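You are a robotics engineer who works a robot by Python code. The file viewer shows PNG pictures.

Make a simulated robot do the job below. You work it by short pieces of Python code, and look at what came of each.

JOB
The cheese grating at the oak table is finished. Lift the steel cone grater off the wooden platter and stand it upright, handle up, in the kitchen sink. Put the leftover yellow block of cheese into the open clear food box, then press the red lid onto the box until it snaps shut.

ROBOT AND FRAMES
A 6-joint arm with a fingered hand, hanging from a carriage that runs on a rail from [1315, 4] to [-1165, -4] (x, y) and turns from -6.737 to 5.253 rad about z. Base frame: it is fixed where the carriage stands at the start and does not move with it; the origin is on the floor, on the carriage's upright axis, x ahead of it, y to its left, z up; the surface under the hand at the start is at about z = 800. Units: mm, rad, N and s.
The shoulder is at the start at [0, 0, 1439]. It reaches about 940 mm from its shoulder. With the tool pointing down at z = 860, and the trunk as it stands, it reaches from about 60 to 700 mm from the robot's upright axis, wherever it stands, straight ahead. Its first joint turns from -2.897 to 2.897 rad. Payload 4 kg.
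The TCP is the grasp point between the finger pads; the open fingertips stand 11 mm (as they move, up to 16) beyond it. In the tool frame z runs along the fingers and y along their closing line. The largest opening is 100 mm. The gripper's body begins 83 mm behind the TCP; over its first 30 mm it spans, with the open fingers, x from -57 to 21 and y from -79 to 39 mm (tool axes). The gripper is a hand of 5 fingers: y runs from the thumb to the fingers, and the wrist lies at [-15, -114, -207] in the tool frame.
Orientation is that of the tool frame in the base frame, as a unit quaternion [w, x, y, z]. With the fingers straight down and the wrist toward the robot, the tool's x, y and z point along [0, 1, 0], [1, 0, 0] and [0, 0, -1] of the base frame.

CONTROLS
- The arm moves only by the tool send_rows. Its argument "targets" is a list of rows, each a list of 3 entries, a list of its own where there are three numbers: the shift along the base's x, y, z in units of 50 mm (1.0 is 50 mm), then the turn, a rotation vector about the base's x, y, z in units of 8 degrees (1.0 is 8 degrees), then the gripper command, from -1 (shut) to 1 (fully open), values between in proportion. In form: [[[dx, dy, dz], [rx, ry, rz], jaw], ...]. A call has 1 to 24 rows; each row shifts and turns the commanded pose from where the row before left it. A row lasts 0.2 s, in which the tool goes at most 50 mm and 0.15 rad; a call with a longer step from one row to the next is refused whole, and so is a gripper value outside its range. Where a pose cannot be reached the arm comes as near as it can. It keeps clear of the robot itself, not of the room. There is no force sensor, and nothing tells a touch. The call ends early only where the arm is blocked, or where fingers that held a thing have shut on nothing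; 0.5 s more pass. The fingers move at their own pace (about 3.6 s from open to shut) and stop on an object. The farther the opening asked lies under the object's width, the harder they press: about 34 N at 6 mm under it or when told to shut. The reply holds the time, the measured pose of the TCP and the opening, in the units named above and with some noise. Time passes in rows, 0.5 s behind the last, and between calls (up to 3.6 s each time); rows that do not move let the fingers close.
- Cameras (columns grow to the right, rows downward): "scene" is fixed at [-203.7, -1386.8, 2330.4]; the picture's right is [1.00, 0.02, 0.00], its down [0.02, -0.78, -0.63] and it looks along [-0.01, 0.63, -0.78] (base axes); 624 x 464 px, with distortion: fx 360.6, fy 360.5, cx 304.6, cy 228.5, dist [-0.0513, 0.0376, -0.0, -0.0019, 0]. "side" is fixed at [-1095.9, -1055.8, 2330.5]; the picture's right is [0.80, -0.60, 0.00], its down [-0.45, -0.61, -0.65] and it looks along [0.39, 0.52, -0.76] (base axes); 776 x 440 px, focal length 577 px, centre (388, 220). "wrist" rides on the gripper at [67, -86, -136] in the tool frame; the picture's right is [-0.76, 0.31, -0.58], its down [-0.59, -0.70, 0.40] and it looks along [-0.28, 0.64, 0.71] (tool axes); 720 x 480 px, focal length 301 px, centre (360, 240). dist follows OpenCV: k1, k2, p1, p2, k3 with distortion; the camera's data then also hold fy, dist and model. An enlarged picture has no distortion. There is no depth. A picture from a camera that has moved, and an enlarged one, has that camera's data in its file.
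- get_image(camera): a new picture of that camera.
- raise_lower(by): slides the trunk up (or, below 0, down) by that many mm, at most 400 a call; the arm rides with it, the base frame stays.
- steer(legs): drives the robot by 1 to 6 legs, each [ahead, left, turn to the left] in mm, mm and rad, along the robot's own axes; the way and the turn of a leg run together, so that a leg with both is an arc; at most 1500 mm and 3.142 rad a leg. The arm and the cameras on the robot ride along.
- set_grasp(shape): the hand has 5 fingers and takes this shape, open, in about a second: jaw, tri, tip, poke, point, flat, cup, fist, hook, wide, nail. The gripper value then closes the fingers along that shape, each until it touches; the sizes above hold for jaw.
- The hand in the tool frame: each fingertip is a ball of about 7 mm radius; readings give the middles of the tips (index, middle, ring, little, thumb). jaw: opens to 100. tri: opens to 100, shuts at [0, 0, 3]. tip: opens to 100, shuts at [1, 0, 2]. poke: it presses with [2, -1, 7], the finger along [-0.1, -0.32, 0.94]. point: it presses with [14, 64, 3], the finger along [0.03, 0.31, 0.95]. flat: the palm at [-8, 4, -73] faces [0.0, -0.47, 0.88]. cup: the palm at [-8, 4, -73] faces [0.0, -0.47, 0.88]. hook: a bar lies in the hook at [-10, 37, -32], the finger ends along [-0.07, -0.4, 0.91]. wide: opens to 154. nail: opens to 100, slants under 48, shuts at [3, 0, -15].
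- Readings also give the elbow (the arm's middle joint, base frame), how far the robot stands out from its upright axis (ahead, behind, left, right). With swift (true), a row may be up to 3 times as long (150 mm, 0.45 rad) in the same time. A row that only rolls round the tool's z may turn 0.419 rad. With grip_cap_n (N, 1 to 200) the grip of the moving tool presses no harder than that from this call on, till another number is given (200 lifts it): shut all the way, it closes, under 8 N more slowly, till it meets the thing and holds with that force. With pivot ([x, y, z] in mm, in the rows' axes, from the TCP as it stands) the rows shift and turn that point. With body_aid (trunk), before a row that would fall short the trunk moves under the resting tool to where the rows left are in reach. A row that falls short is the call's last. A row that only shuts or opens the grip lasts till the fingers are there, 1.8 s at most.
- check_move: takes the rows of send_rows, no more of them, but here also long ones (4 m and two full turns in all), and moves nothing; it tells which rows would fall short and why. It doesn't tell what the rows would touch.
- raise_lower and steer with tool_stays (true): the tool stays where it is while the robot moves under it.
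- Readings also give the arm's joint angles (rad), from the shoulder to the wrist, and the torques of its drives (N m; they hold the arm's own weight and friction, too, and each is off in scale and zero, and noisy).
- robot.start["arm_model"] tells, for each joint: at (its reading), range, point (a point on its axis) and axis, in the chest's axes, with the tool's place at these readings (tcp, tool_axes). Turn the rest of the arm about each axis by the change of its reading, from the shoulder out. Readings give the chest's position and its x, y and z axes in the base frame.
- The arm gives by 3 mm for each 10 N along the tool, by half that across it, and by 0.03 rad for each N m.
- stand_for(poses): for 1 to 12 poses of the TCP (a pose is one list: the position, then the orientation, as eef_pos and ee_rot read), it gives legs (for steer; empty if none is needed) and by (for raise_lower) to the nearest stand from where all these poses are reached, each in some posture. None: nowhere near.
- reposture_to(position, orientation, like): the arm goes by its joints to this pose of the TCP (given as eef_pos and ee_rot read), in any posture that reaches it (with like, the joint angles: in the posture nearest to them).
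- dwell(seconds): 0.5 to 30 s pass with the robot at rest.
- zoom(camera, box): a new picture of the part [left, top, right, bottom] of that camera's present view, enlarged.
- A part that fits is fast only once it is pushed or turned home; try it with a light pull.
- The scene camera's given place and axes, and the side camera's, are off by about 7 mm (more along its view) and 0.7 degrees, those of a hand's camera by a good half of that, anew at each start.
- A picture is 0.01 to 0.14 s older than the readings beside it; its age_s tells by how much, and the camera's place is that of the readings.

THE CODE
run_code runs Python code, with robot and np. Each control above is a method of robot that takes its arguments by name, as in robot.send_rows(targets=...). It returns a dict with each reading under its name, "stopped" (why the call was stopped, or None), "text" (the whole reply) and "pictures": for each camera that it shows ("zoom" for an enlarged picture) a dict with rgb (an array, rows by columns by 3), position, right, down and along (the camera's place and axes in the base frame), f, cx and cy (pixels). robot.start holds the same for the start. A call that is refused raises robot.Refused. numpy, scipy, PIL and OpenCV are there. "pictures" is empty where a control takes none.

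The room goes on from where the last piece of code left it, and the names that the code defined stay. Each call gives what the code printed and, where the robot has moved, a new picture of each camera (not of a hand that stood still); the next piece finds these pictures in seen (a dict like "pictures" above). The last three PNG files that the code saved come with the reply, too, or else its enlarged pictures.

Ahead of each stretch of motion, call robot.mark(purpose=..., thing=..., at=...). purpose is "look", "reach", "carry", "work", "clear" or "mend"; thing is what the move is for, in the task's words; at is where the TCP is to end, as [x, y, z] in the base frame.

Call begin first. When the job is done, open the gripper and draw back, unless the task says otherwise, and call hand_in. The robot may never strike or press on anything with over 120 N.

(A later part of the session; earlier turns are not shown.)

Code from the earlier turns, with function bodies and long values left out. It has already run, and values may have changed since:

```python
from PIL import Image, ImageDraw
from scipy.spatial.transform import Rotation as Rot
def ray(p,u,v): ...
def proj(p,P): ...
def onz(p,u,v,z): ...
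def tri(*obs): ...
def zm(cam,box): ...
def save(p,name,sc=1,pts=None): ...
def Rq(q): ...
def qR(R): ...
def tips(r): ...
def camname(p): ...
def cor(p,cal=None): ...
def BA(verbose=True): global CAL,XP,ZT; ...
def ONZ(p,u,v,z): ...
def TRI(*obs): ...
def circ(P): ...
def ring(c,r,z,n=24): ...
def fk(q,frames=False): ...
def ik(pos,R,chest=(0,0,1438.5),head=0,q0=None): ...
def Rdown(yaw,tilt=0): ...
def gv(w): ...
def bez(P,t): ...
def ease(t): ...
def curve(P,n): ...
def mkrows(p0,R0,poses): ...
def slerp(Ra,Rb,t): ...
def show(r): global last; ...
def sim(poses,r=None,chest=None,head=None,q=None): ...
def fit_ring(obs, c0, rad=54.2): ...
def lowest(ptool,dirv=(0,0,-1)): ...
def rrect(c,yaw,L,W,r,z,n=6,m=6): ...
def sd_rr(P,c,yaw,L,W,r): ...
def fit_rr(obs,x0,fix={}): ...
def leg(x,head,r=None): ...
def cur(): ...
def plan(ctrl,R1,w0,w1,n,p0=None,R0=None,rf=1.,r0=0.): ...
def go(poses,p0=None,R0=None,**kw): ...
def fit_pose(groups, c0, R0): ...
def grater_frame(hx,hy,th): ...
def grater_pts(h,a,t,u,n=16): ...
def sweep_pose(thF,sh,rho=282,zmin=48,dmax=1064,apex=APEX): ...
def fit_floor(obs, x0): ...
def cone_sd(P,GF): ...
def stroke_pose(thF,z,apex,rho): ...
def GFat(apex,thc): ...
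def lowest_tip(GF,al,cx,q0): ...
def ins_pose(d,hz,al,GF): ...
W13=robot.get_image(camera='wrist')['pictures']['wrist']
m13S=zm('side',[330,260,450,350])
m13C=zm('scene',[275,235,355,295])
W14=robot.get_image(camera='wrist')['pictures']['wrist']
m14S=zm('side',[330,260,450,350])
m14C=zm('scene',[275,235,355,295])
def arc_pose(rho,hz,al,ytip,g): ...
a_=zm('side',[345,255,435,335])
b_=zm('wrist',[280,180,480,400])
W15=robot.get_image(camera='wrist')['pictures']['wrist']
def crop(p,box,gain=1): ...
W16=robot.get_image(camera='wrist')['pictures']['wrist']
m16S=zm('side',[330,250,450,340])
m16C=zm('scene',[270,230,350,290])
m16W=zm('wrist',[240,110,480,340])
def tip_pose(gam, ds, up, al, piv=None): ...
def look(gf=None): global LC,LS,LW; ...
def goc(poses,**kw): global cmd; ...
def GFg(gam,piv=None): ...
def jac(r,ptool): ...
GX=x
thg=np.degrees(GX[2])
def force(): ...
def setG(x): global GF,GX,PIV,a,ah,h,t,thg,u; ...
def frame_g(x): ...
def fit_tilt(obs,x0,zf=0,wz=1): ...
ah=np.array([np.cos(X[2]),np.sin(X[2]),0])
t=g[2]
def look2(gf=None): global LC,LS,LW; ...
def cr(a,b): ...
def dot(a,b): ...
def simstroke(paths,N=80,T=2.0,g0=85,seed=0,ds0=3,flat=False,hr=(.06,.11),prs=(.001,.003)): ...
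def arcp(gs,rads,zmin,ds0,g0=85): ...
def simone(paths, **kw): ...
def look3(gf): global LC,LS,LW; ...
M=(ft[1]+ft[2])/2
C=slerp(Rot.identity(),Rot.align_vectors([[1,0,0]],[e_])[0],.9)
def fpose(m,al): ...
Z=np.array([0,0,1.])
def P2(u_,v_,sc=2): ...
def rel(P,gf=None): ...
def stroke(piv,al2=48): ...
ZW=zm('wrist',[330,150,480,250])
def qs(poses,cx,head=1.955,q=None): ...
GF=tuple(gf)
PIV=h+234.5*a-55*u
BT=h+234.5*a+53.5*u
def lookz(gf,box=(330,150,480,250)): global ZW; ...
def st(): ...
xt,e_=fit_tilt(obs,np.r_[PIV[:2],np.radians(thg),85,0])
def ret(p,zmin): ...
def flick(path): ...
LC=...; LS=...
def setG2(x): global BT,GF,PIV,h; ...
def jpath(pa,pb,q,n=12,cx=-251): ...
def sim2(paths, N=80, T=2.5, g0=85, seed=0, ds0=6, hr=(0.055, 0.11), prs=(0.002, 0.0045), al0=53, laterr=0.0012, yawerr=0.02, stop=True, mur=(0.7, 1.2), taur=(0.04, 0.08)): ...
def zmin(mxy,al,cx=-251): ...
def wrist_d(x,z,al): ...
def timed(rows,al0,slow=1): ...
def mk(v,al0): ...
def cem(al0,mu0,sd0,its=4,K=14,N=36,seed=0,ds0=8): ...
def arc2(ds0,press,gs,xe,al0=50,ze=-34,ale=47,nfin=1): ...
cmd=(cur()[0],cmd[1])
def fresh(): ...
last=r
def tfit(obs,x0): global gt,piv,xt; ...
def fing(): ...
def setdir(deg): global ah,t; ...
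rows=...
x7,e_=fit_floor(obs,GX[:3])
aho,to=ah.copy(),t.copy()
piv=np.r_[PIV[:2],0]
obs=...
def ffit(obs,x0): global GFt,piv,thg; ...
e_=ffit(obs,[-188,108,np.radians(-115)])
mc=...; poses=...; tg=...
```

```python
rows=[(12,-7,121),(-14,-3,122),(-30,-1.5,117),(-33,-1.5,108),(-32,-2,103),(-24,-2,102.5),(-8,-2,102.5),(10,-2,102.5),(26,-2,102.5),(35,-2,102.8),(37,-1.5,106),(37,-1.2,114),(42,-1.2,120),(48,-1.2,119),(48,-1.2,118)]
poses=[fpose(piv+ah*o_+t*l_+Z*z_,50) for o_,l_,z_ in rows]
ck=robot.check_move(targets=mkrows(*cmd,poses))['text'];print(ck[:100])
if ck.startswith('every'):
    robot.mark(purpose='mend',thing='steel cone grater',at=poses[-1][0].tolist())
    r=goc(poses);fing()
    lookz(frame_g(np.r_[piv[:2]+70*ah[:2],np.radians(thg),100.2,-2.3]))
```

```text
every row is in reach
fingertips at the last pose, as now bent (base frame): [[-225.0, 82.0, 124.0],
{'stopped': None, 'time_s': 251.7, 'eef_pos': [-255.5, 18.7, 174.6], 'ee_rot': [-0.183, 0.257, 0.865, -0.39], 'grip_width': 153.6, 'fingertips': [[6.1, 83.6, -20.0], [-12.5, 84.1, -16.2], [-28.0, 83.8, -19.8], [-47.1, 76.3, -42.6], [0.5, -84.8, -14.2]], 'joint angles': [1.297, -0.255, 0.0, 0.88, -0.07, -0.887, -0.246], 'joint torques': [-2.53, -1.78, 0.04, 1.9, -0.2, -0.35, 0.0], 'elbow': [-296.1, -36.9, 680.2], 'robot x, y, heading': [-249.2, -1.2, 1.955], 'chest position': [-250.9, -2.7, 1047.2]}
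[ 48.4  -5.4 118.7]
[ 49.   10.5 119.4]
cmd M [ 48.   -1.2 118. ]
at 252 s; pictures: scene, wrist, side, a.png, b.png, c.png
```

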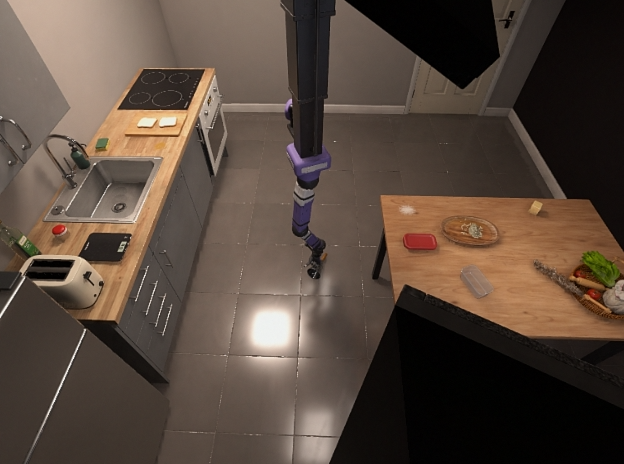

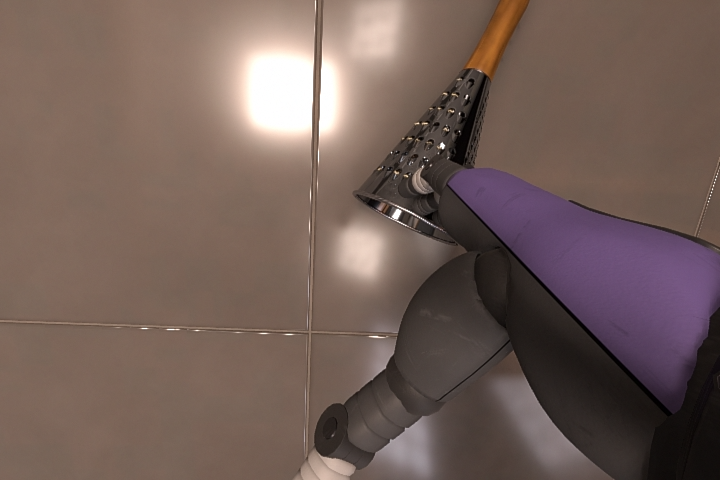

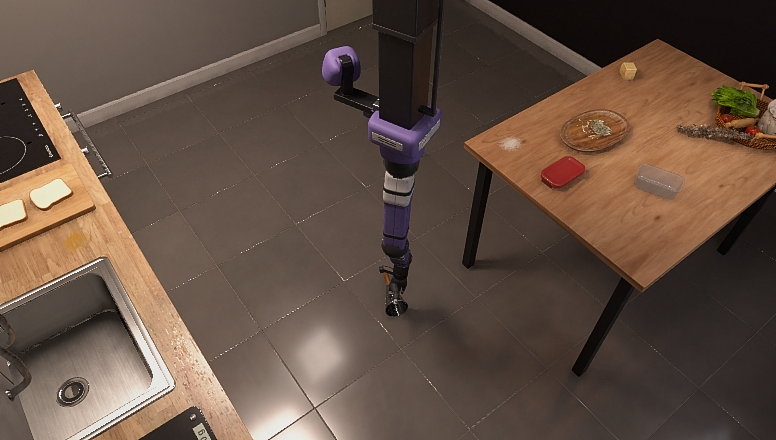

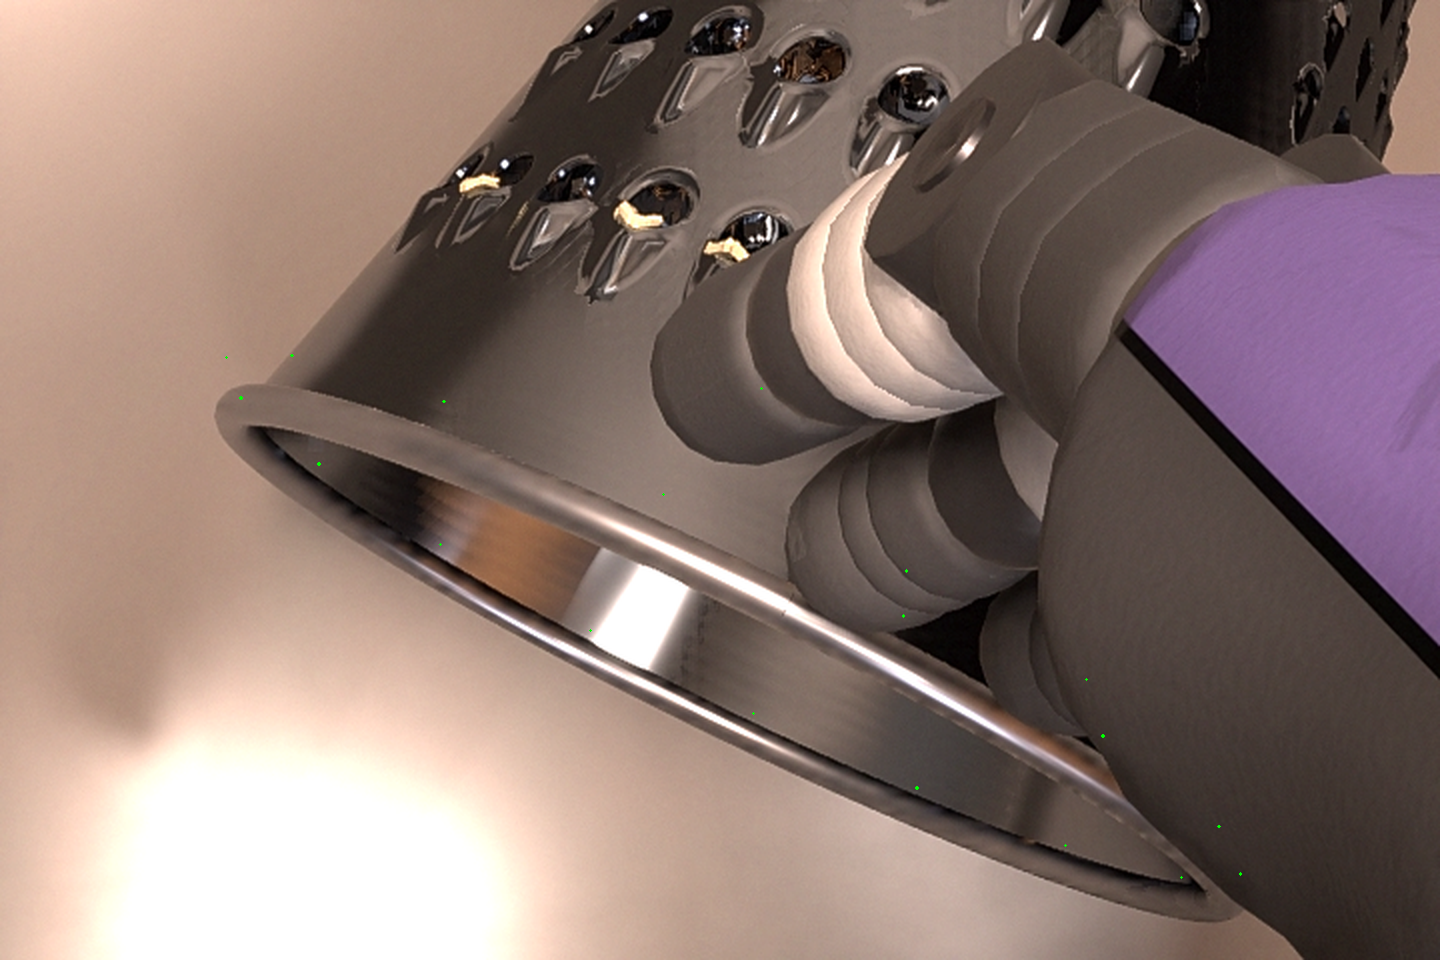

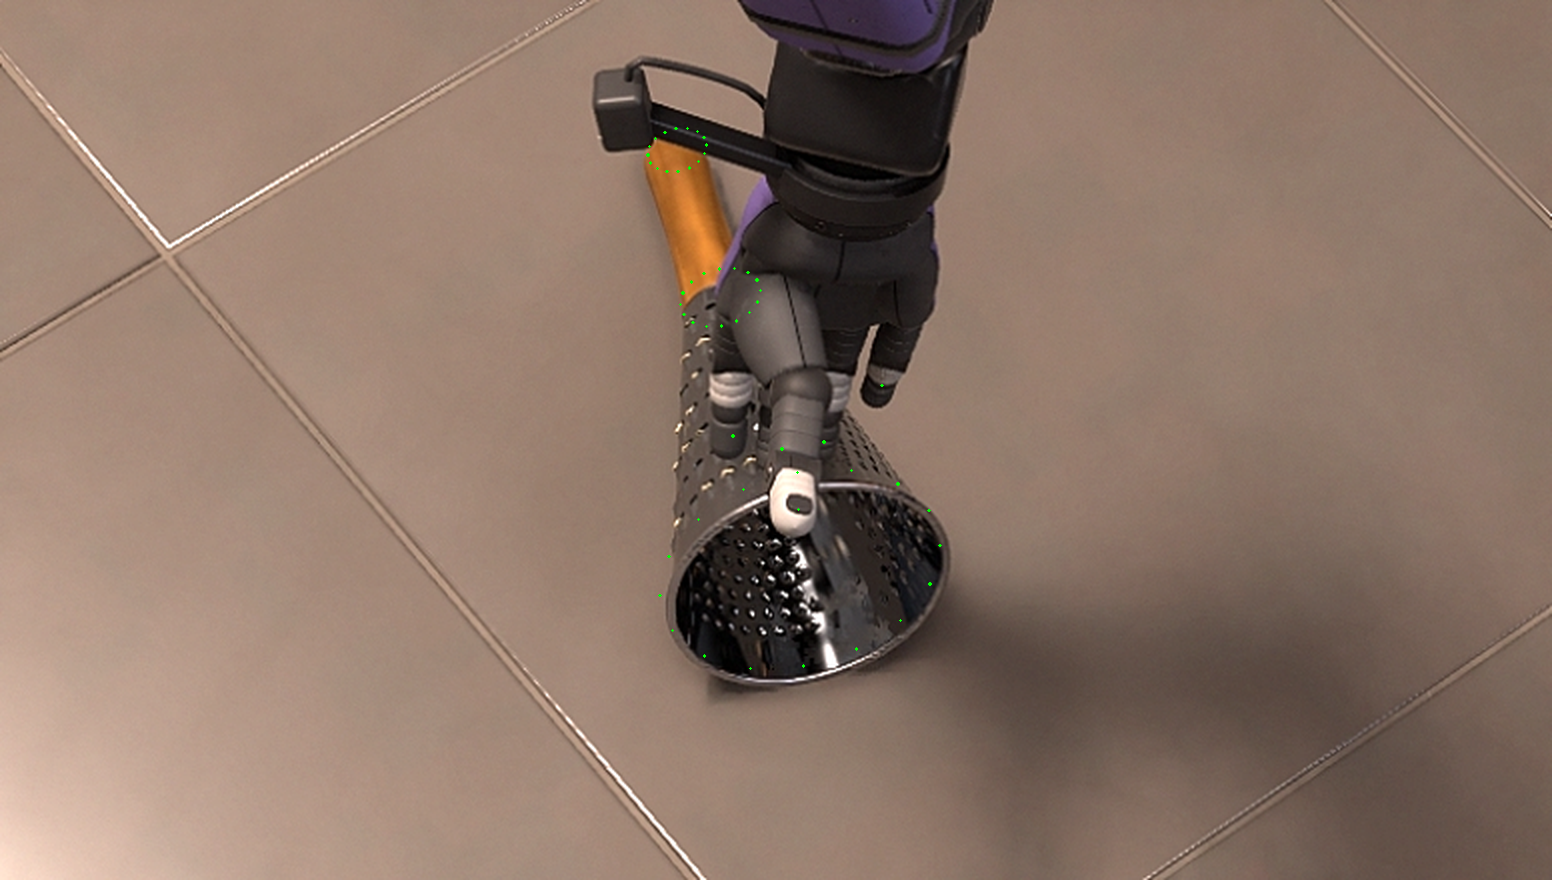

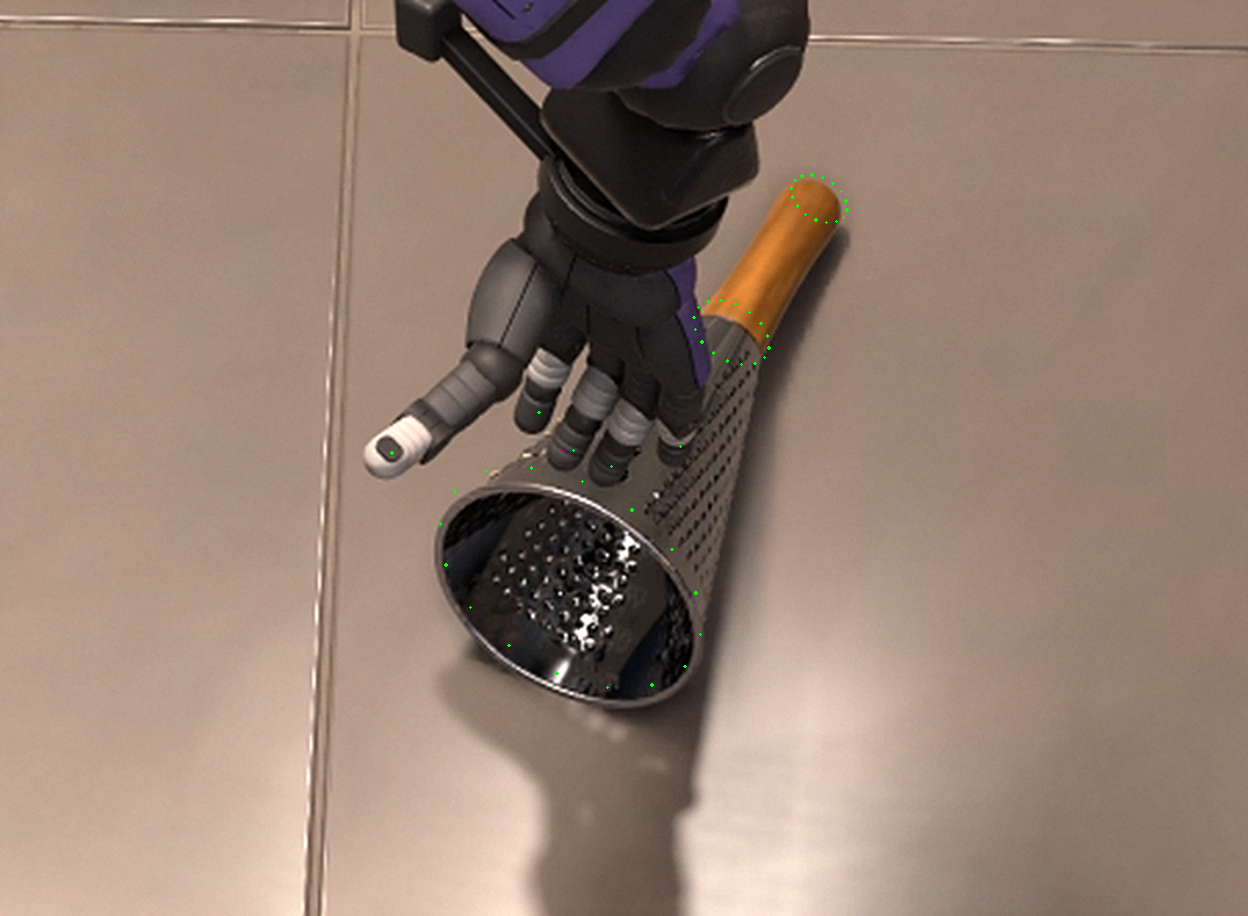

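```python
import inspect
gf0=frame_g([-217,41,np.radians(-114),100,-2])
lookz(gf0)
print(robot.start['arm_model'])
```

```text
{'at': [0.22393, 0.36216, 0.0, 2.23315, 0.33999, -1.98287, -0.49323], 'range': [[-2.86234, 2.86234], [-1.15192, 2.16421], [0.0, 0.0], [0.03491, 2.56563], [-1.46608, 1.46608], [-2.00713, 2.00713], [-3.00197, 3.00197]], 'point': [[0.0, 0.0, 102.8], [0.0, 0.0, 0.0], [38.5, -8.8, -104.1], [162.4, -37.0, -333.8], [320.1, -72.9, -139.9], [351.7, -106.8, -77.0], [393.8, -106.8, -132.9]], 'axis': [[0.0, 0.0, -1.0], [-0.222, -0.975, 0.0], [0.0, 0.0, 0.0], [-0.222, -0.975, 0.0], [0.8331, -0.1897, -0.5196], [-0.3782, -0.8808, -0.2849], [0.6017, 0.0, -0.7987]], 'slides': [False, False, False, False, False, False, False], 'tcp': [465.9, -91.8, -283.9], 'tool_axes': [[0.0, 1.0, 0.0], [1.0, 0.0, -0.0001], [-0.0001, 0.0, -1.0]]}
at 252 s; pictures: a.png, b.png, c.png
```

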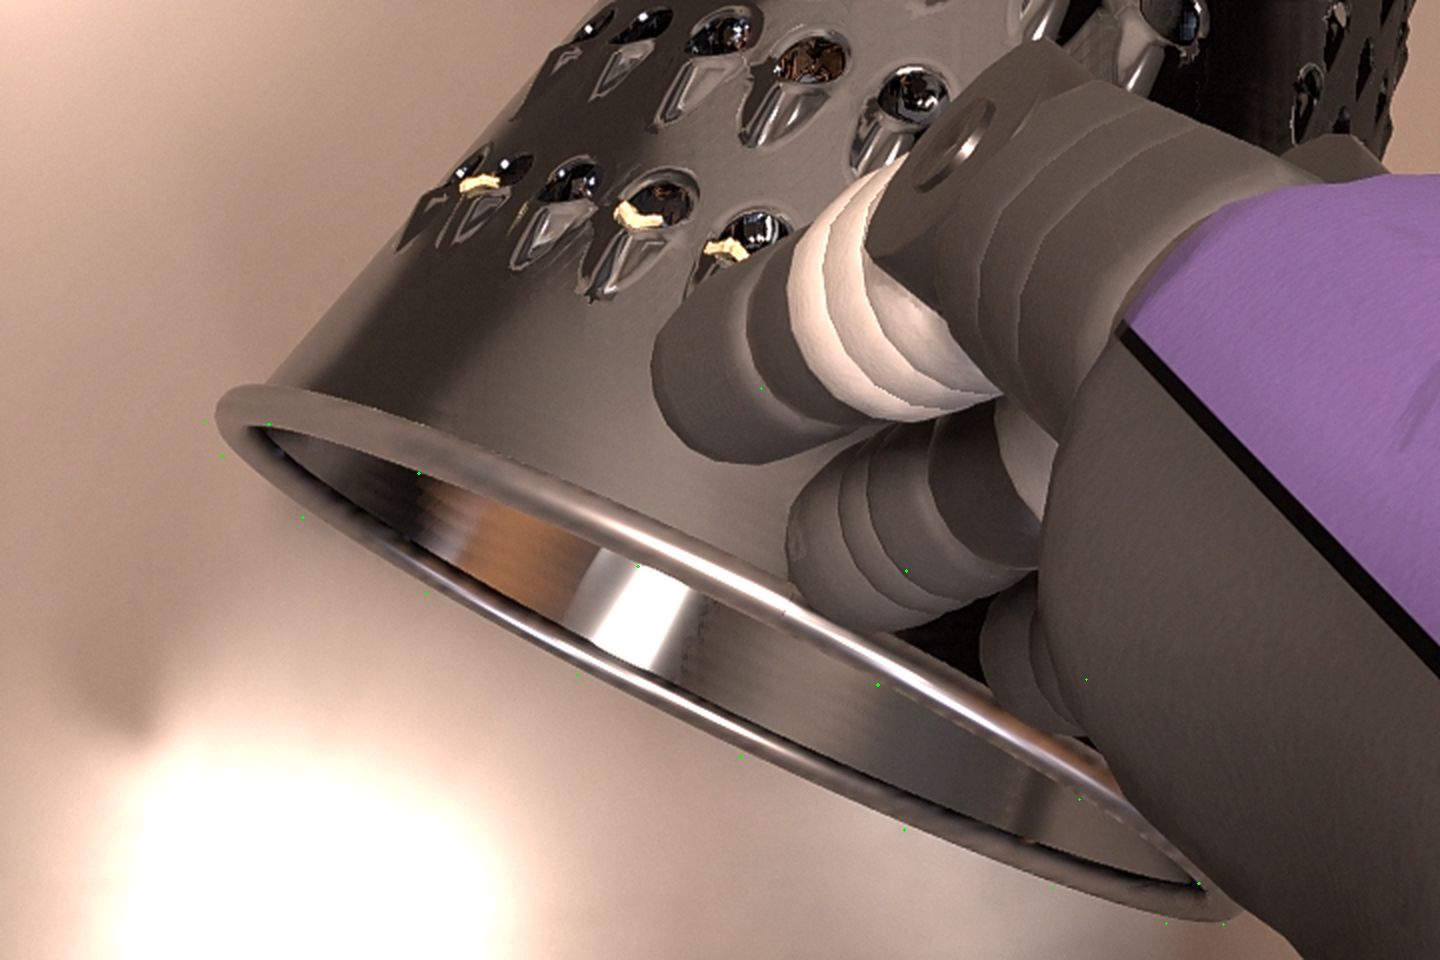

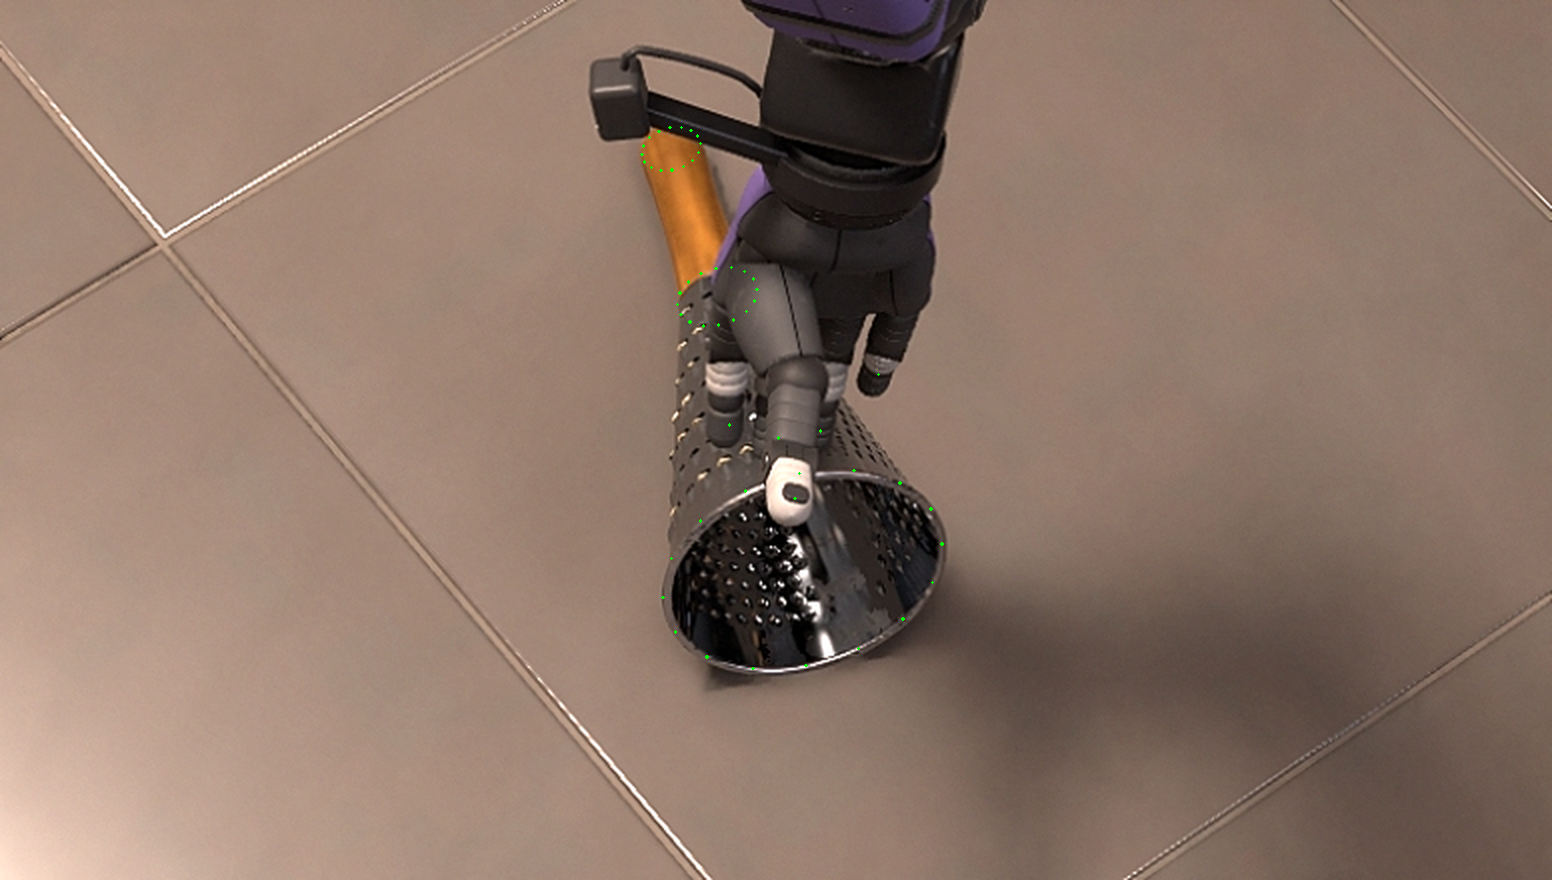

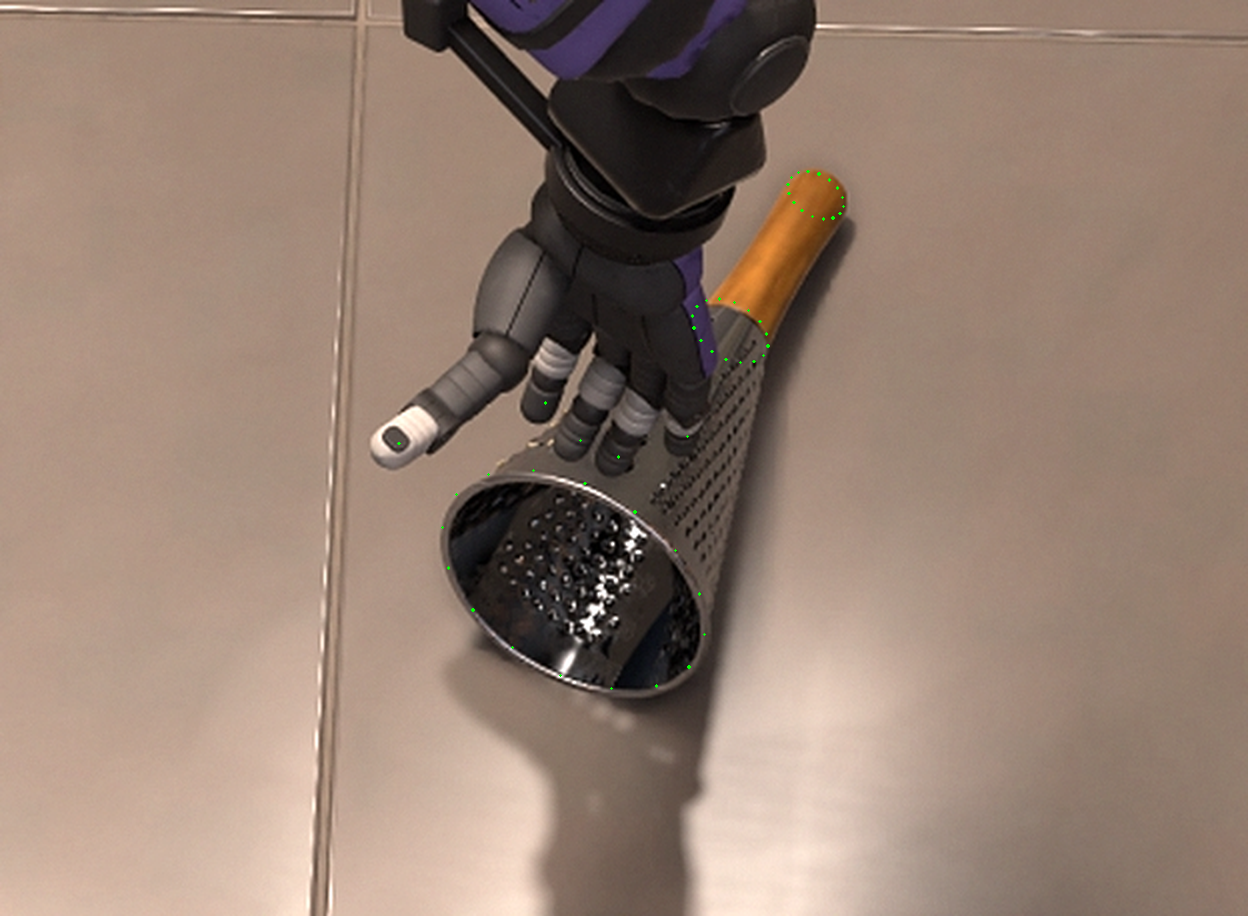

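```python
pics=[k for k,v in globals().items() if isinstance(v,dict) and 'rgb' in v]
print(pics)
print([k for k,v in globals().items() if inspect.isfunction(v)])
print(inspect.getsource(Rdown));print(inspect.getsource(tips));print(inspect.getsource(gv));print(M,C.as_rotvec())
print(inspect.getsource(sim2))
```

```text
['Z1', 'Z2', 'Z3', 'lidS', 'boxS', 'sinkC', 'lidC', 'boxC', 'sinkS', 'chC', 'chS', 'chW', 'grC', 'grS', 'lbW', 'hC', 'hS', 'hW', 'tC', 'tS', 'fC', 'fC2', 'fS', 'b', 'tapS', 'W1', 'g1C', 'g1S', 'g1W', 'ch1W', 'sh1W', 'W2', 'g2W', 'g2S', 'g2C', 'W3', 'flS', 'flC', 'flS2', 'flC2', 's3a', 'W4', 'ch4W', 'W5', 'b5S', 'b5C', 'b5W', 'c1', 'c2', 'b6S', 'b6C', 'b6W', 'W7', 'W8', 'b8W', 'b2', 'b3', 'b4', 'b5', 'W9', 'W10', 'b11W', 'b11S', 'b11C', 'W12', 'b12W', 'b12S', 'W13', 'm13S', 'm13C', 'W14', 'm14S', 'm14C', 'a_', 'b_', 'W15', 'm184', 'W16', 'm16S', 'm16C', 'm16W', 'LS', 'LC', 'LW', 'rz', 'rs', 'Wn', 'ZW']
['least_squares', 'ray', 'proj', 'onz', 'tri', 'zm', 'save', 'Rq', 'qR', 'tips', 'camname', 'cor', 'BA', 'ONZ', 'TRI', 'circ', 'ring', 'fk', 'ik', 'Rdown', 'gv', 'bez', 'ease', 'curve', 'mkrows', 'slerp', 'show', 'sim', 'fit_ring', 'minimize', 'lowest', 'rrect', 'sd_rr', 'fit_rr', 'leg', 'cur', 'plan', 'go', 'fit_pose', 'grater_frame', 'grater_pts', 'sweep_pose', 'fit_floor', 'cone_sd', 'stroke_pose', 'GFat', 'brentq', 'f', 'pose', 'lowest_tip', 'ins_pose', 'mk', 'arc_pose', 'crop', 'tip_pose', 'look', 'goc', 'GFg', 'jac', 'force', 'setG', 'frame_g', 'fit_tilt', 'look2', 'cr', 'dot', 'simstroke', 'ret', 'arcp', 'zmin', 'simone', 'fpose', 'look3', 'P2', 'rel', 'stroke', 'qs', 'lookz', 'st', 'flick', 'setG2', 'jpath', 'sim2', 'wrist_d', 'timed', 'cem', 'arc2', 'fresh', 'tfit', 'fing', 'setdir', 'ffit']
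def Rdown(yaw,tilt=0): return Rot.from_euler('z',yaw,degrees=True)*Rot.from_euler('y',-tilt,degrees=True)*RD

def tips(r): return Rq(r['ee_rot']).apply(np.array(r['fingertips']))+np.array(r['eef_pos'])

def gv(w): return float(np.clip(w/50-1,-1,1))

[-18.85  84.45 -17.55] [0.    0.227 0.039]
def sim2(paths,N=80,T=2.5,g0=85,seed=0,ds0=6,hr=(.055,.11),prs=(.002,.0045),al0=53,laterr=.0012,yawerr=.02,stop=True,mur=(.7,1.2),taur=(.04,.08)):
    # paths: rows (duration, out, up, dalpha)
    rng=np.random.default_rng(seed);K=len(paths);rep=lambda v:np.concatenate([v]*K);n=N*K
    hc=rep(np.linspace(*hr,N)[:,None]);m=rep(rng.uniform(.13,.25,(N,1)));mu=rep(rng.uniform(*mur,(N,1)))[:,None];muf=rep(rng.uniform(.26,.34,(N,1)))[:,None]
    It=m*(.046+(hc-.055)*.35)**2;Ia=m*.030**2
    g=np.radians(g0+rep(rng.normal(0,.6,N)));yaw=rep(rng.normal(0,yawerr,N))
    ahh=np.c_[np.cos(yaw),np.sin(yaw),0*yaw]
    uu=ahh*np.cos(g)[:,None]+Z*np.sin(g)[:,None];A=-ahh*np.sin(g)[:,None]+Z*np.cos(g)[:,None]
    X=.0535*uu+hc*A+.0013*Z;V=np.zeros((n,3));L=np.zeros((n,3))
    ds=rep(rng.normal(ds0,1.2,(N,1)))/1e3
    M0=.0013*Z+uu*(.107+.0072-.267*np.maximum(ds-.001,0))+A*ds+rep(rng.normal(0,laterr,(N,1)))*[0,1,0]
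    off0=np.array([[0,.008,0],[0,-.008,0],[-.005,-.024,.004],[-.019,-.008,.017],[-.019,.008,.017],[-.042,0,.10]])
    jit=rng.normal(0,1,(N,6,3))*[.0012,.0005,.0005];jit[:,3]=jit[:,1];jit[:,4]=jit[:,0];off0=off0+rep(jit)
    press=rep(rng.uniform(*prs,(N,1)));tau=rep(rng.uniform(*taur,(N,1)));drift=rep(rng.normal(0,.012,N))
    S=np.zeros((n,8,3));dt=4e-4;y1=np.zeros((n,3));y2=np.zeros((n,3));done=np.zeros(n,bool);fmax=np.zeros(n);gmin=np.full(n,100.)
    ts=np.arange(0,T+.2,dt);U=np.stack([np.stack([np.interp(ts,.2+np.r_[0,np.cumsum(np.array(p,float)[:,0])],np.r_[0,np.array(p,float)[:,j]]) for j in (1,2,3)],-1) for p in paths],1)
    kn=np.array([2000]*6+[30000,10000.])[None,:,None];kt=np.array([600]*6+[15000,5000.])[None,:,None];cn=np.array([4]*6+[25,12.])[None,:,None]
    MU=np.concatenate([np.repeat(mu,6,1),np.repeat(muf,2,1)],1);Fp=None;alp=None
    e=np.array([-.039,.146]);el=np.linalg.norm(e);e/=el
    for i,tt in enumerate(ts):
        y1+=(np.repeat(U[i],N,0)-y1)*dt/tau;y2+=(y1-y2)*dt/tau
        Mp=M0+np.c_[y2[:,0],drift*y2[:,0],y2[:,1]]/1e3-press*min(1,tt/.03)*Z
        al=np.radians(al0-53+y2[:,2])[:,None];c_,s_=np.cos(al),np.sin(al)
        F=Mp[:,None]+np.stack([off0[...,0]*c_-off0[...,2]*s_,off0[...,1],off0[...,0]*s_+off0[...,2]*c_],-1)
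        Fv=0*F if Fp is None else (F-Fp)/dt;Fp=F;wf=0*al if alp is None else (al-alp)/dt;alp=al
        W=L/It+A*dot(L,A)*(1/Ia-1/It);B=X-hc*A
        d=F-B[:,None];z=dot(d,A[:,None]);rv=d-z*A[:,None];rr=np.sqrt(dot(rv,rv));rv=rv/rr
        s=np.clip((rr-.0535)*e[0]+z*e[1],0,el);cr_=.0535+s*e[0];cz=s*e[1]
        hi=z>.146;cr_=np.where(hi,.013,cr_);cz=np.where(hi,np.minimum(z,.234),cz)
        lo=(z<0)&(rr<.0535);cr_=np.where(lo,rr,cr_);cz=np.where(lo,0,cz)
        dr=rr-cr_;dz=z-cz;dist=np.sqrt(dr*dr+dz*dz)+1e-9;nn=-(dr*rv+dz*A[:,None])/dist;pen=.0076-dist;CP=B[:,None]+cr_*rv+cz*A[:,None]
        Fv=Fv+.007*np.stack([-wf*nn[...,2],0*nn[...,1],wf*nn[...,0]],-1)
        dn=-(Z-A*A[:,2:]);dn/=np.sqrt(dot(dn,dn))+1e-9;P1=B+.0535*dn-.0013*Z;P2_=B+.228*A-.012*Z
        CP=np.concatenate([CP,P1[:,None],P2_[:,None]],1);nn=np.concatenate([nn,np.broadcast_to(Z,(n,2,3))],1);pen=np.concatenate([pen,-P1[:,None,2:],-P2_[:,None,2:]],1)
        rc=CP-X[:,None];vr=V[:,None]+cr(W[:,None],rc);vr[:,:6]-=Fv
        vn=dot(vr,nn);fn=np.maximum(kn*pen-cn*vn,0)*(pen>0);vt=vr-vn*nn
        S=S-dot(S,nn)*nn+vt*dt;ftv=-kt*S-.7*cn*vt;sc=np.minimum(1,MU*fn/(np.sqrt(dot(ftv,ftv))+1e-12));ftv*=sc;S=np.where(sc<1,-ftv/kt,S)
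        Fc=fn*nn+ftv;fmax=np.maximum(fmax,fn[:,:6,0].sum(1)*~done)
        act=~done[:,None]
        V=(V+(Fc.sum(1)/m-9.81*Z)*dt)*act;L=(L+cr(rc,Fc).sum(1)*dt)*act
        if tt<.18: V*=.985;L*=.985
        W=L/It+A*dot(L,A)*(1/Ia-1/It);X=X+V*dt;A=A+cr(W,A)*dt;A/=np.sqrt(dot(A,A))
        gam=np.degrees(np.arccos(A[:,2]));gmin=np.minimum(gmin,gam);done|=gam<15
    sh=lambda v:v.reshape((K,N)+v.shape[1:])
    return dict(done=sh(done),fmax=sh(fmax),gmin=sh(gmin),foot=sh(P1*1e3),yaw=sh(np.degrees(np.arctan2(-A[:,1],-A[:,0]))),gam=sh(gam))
at 252 s; pictures: none, as the robot has not moved
```

```python
def sheet(ps,name,w=600,cols=2,gain=1.5):
    ims=[Image.fromarray(np.clip(p['rgb']*gain,0,255).astype(np.uint8)).resize((w,int(w*.66))) for p in ps]
    rows=(len(ims)+cols-1)//cols;S_=Image.new('RGB',(w*cols,int(w*.66)*rows))
    for i,im in enumerate(ims): S_.paste(im,((i%cols)*w,(i//cols)*int(w*.66)))
    S_.save(name)
sheet([W13,W14,W15,W16],'a.png',720)
sheet([m13S,m13C,m14S,m14C,m16S,m16C],'b.png',720)
sheet([m16W,a_,b_],'c.png',720)
```

```text
at 252 s; pictures: a.png, b.png, c.png
```

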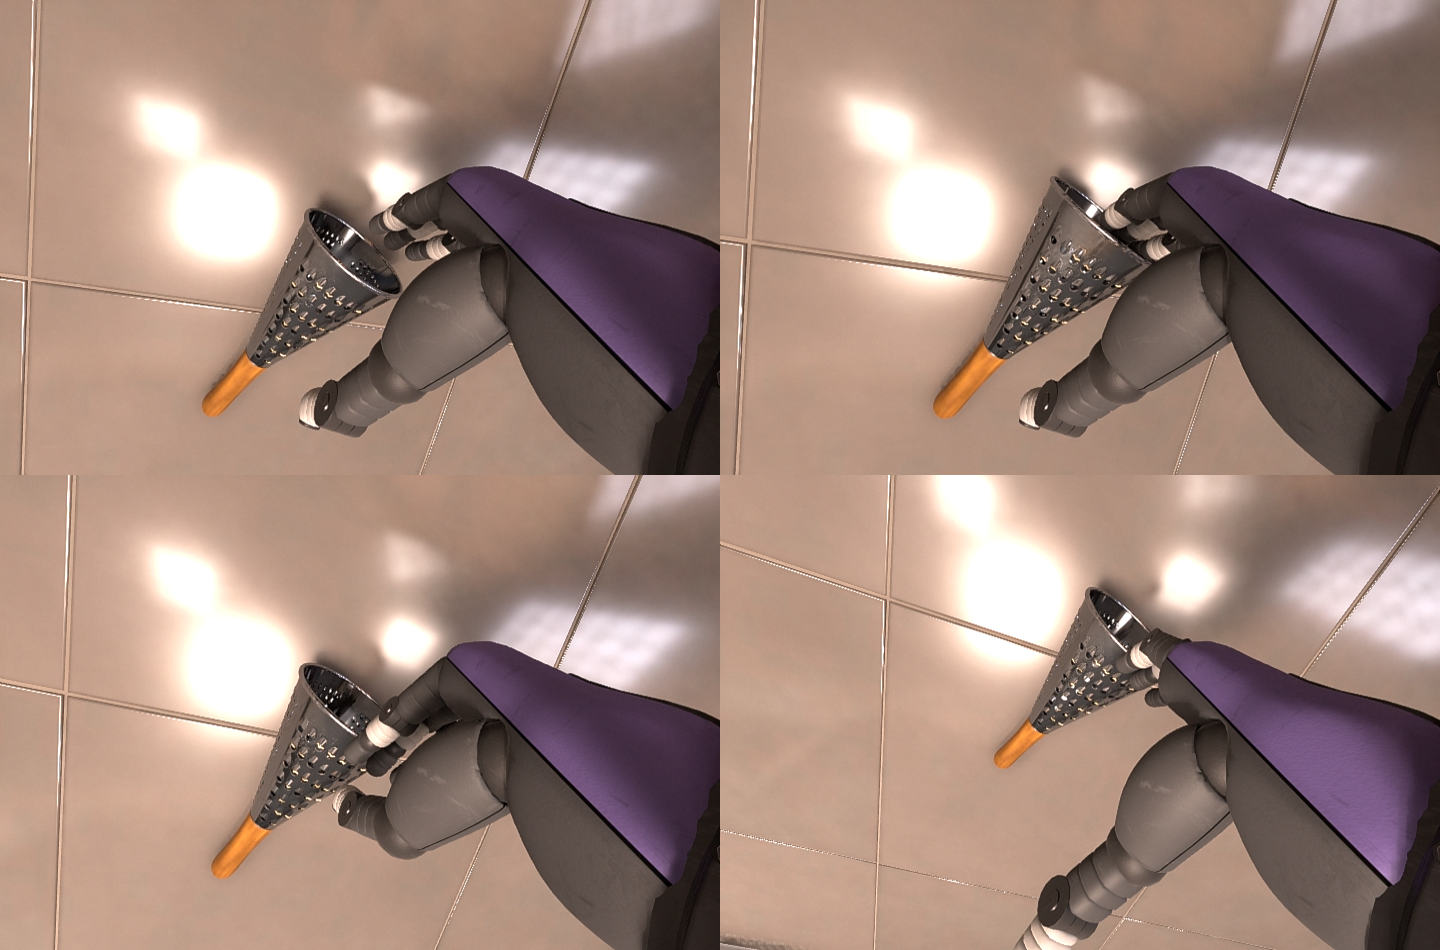

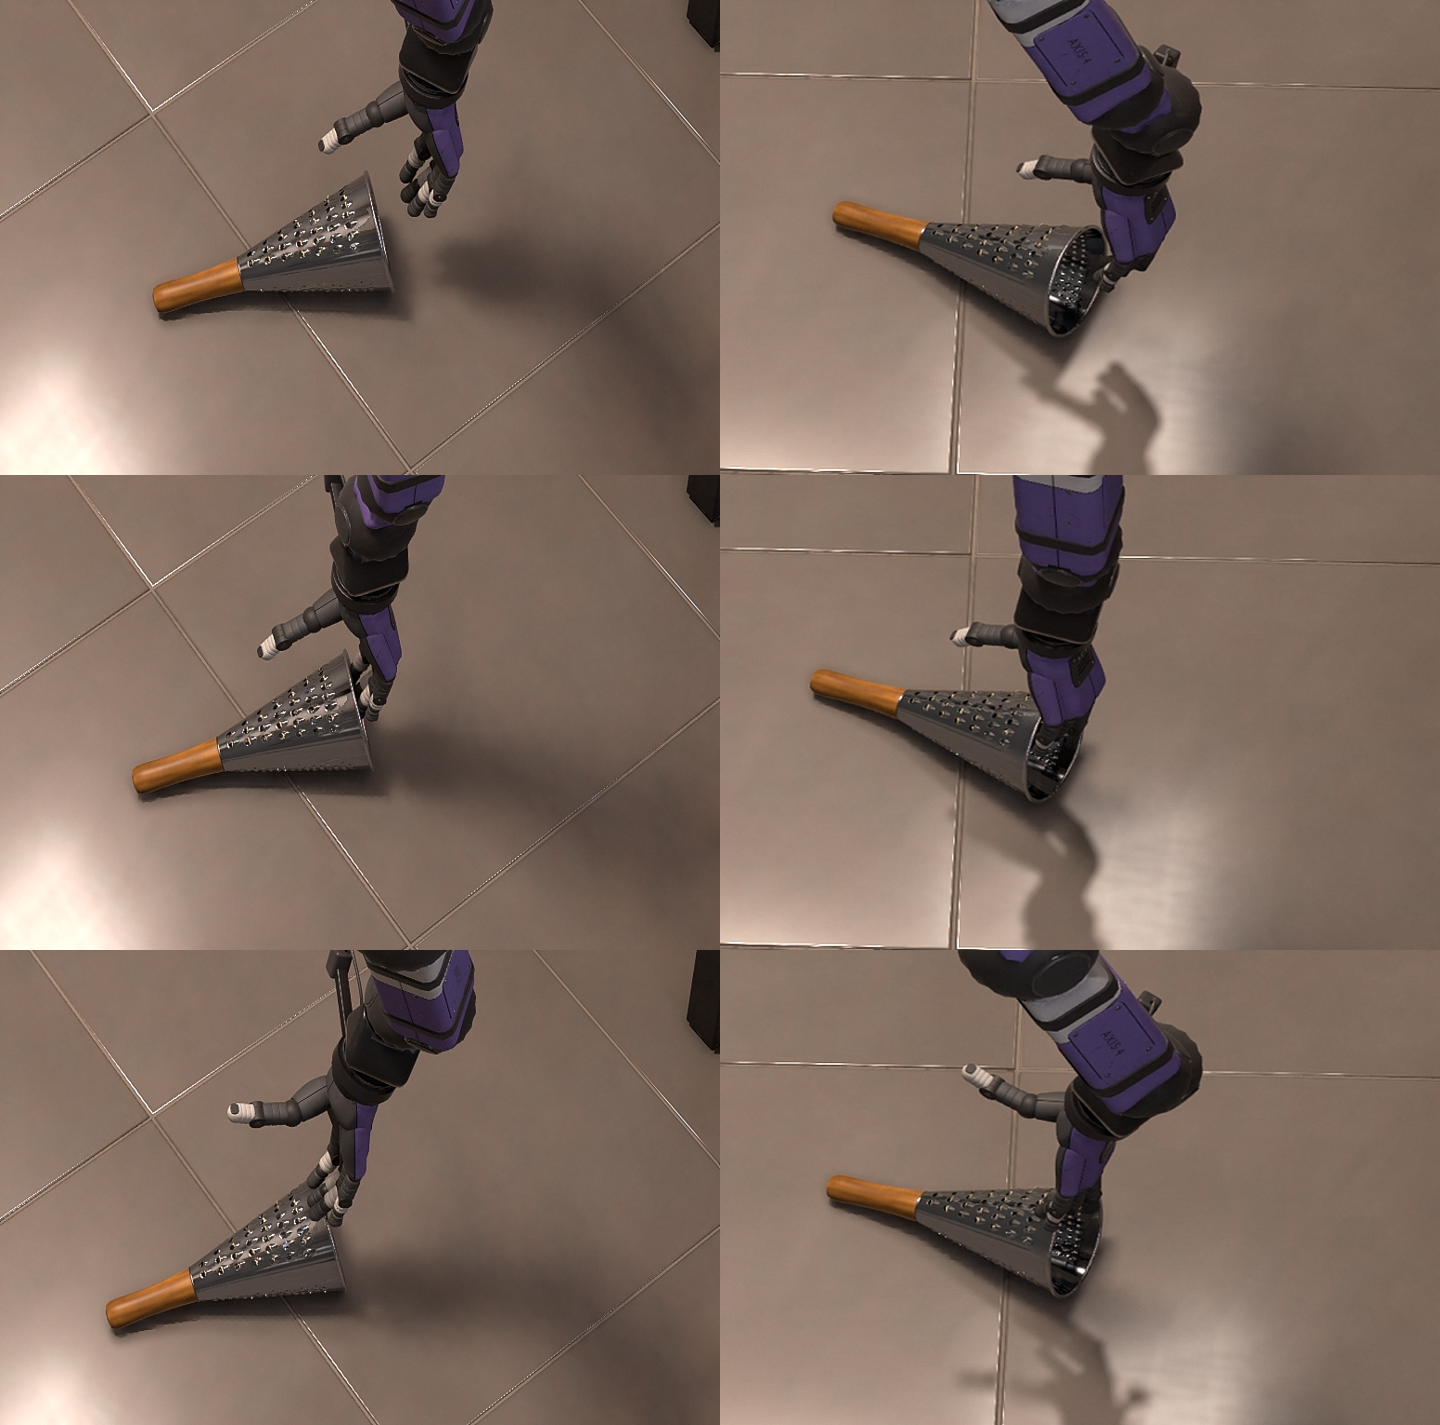

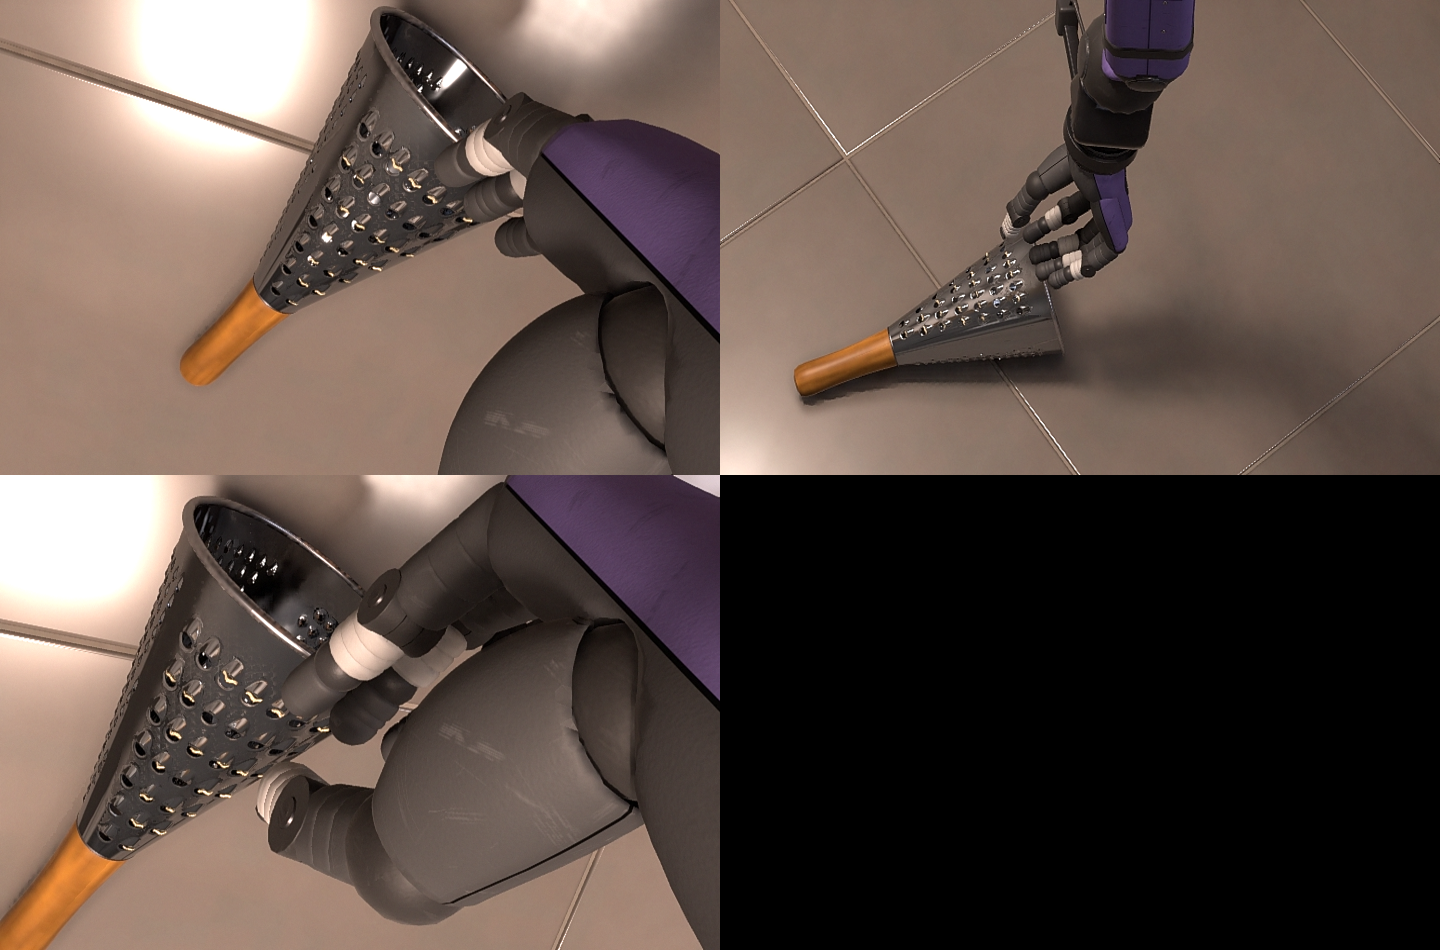

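```python
Wn=robot.get_image(camera='wrist')['pictures']['wrist']
def toolpose(p):
    p0,R0=cur();Mn=np.c_[Wn['right'],Wn['down'],Wn['along']];Mp=np.c_[p['right'],p['down'],p['along']]
    dR=Rot.from_matrix(Mp@Mn.T);return np.array(p['position'])+dR.apply(p0-np.array(Wn['position'])),dR*R0
p14,R14=toolpose(W14);print(p14,R14.apply([0,0,1]))
JO=np.array([[6,56,0],[-11,57,4],[-28,58,0],[-43,54,-21],[0,-58,3.]])
T14=p14+R14.apply(JO);print(T14)
p13,R13=toolpose(W13);print(p13+R13.apply(JO));p15,R15=toolpose(W15);print(p15,R15.apply([0,0,1]))
save(cor(crop(W14,(190,140,490,440),1.5)),'a.png',4,T14)
save(cor(crop(m14S,(0,0,776,440),1.6)),'b.png',2,T14)
save(cor(crop(m14C,(0,0,776,464),1.6)),'c.png',2,T14)
```

```text
[-264.987  111.56   121.78 ] [-0.624  0.3   -0.721]
[[-226.104   99.143   82.973]
 [-235.383   84.733   79.472]
 [-239.667   67.926   81.743]
 [-235.701   49.413   99.731]
 [-304.415  130.908  159.78 ]]
[[-171.927   75.66   106.42 ]
 [-181.214   61.258  102.91 ]
 [-185.282   44.364  104.927]
 [-180.521   25.462  122.307]
 [-247.64   104.902  186.754]]
[-262.986  111.151  137.502] [-0.686  0.316 -0.655]
at 252 s; pictures: a.png, b.png, c.png
```

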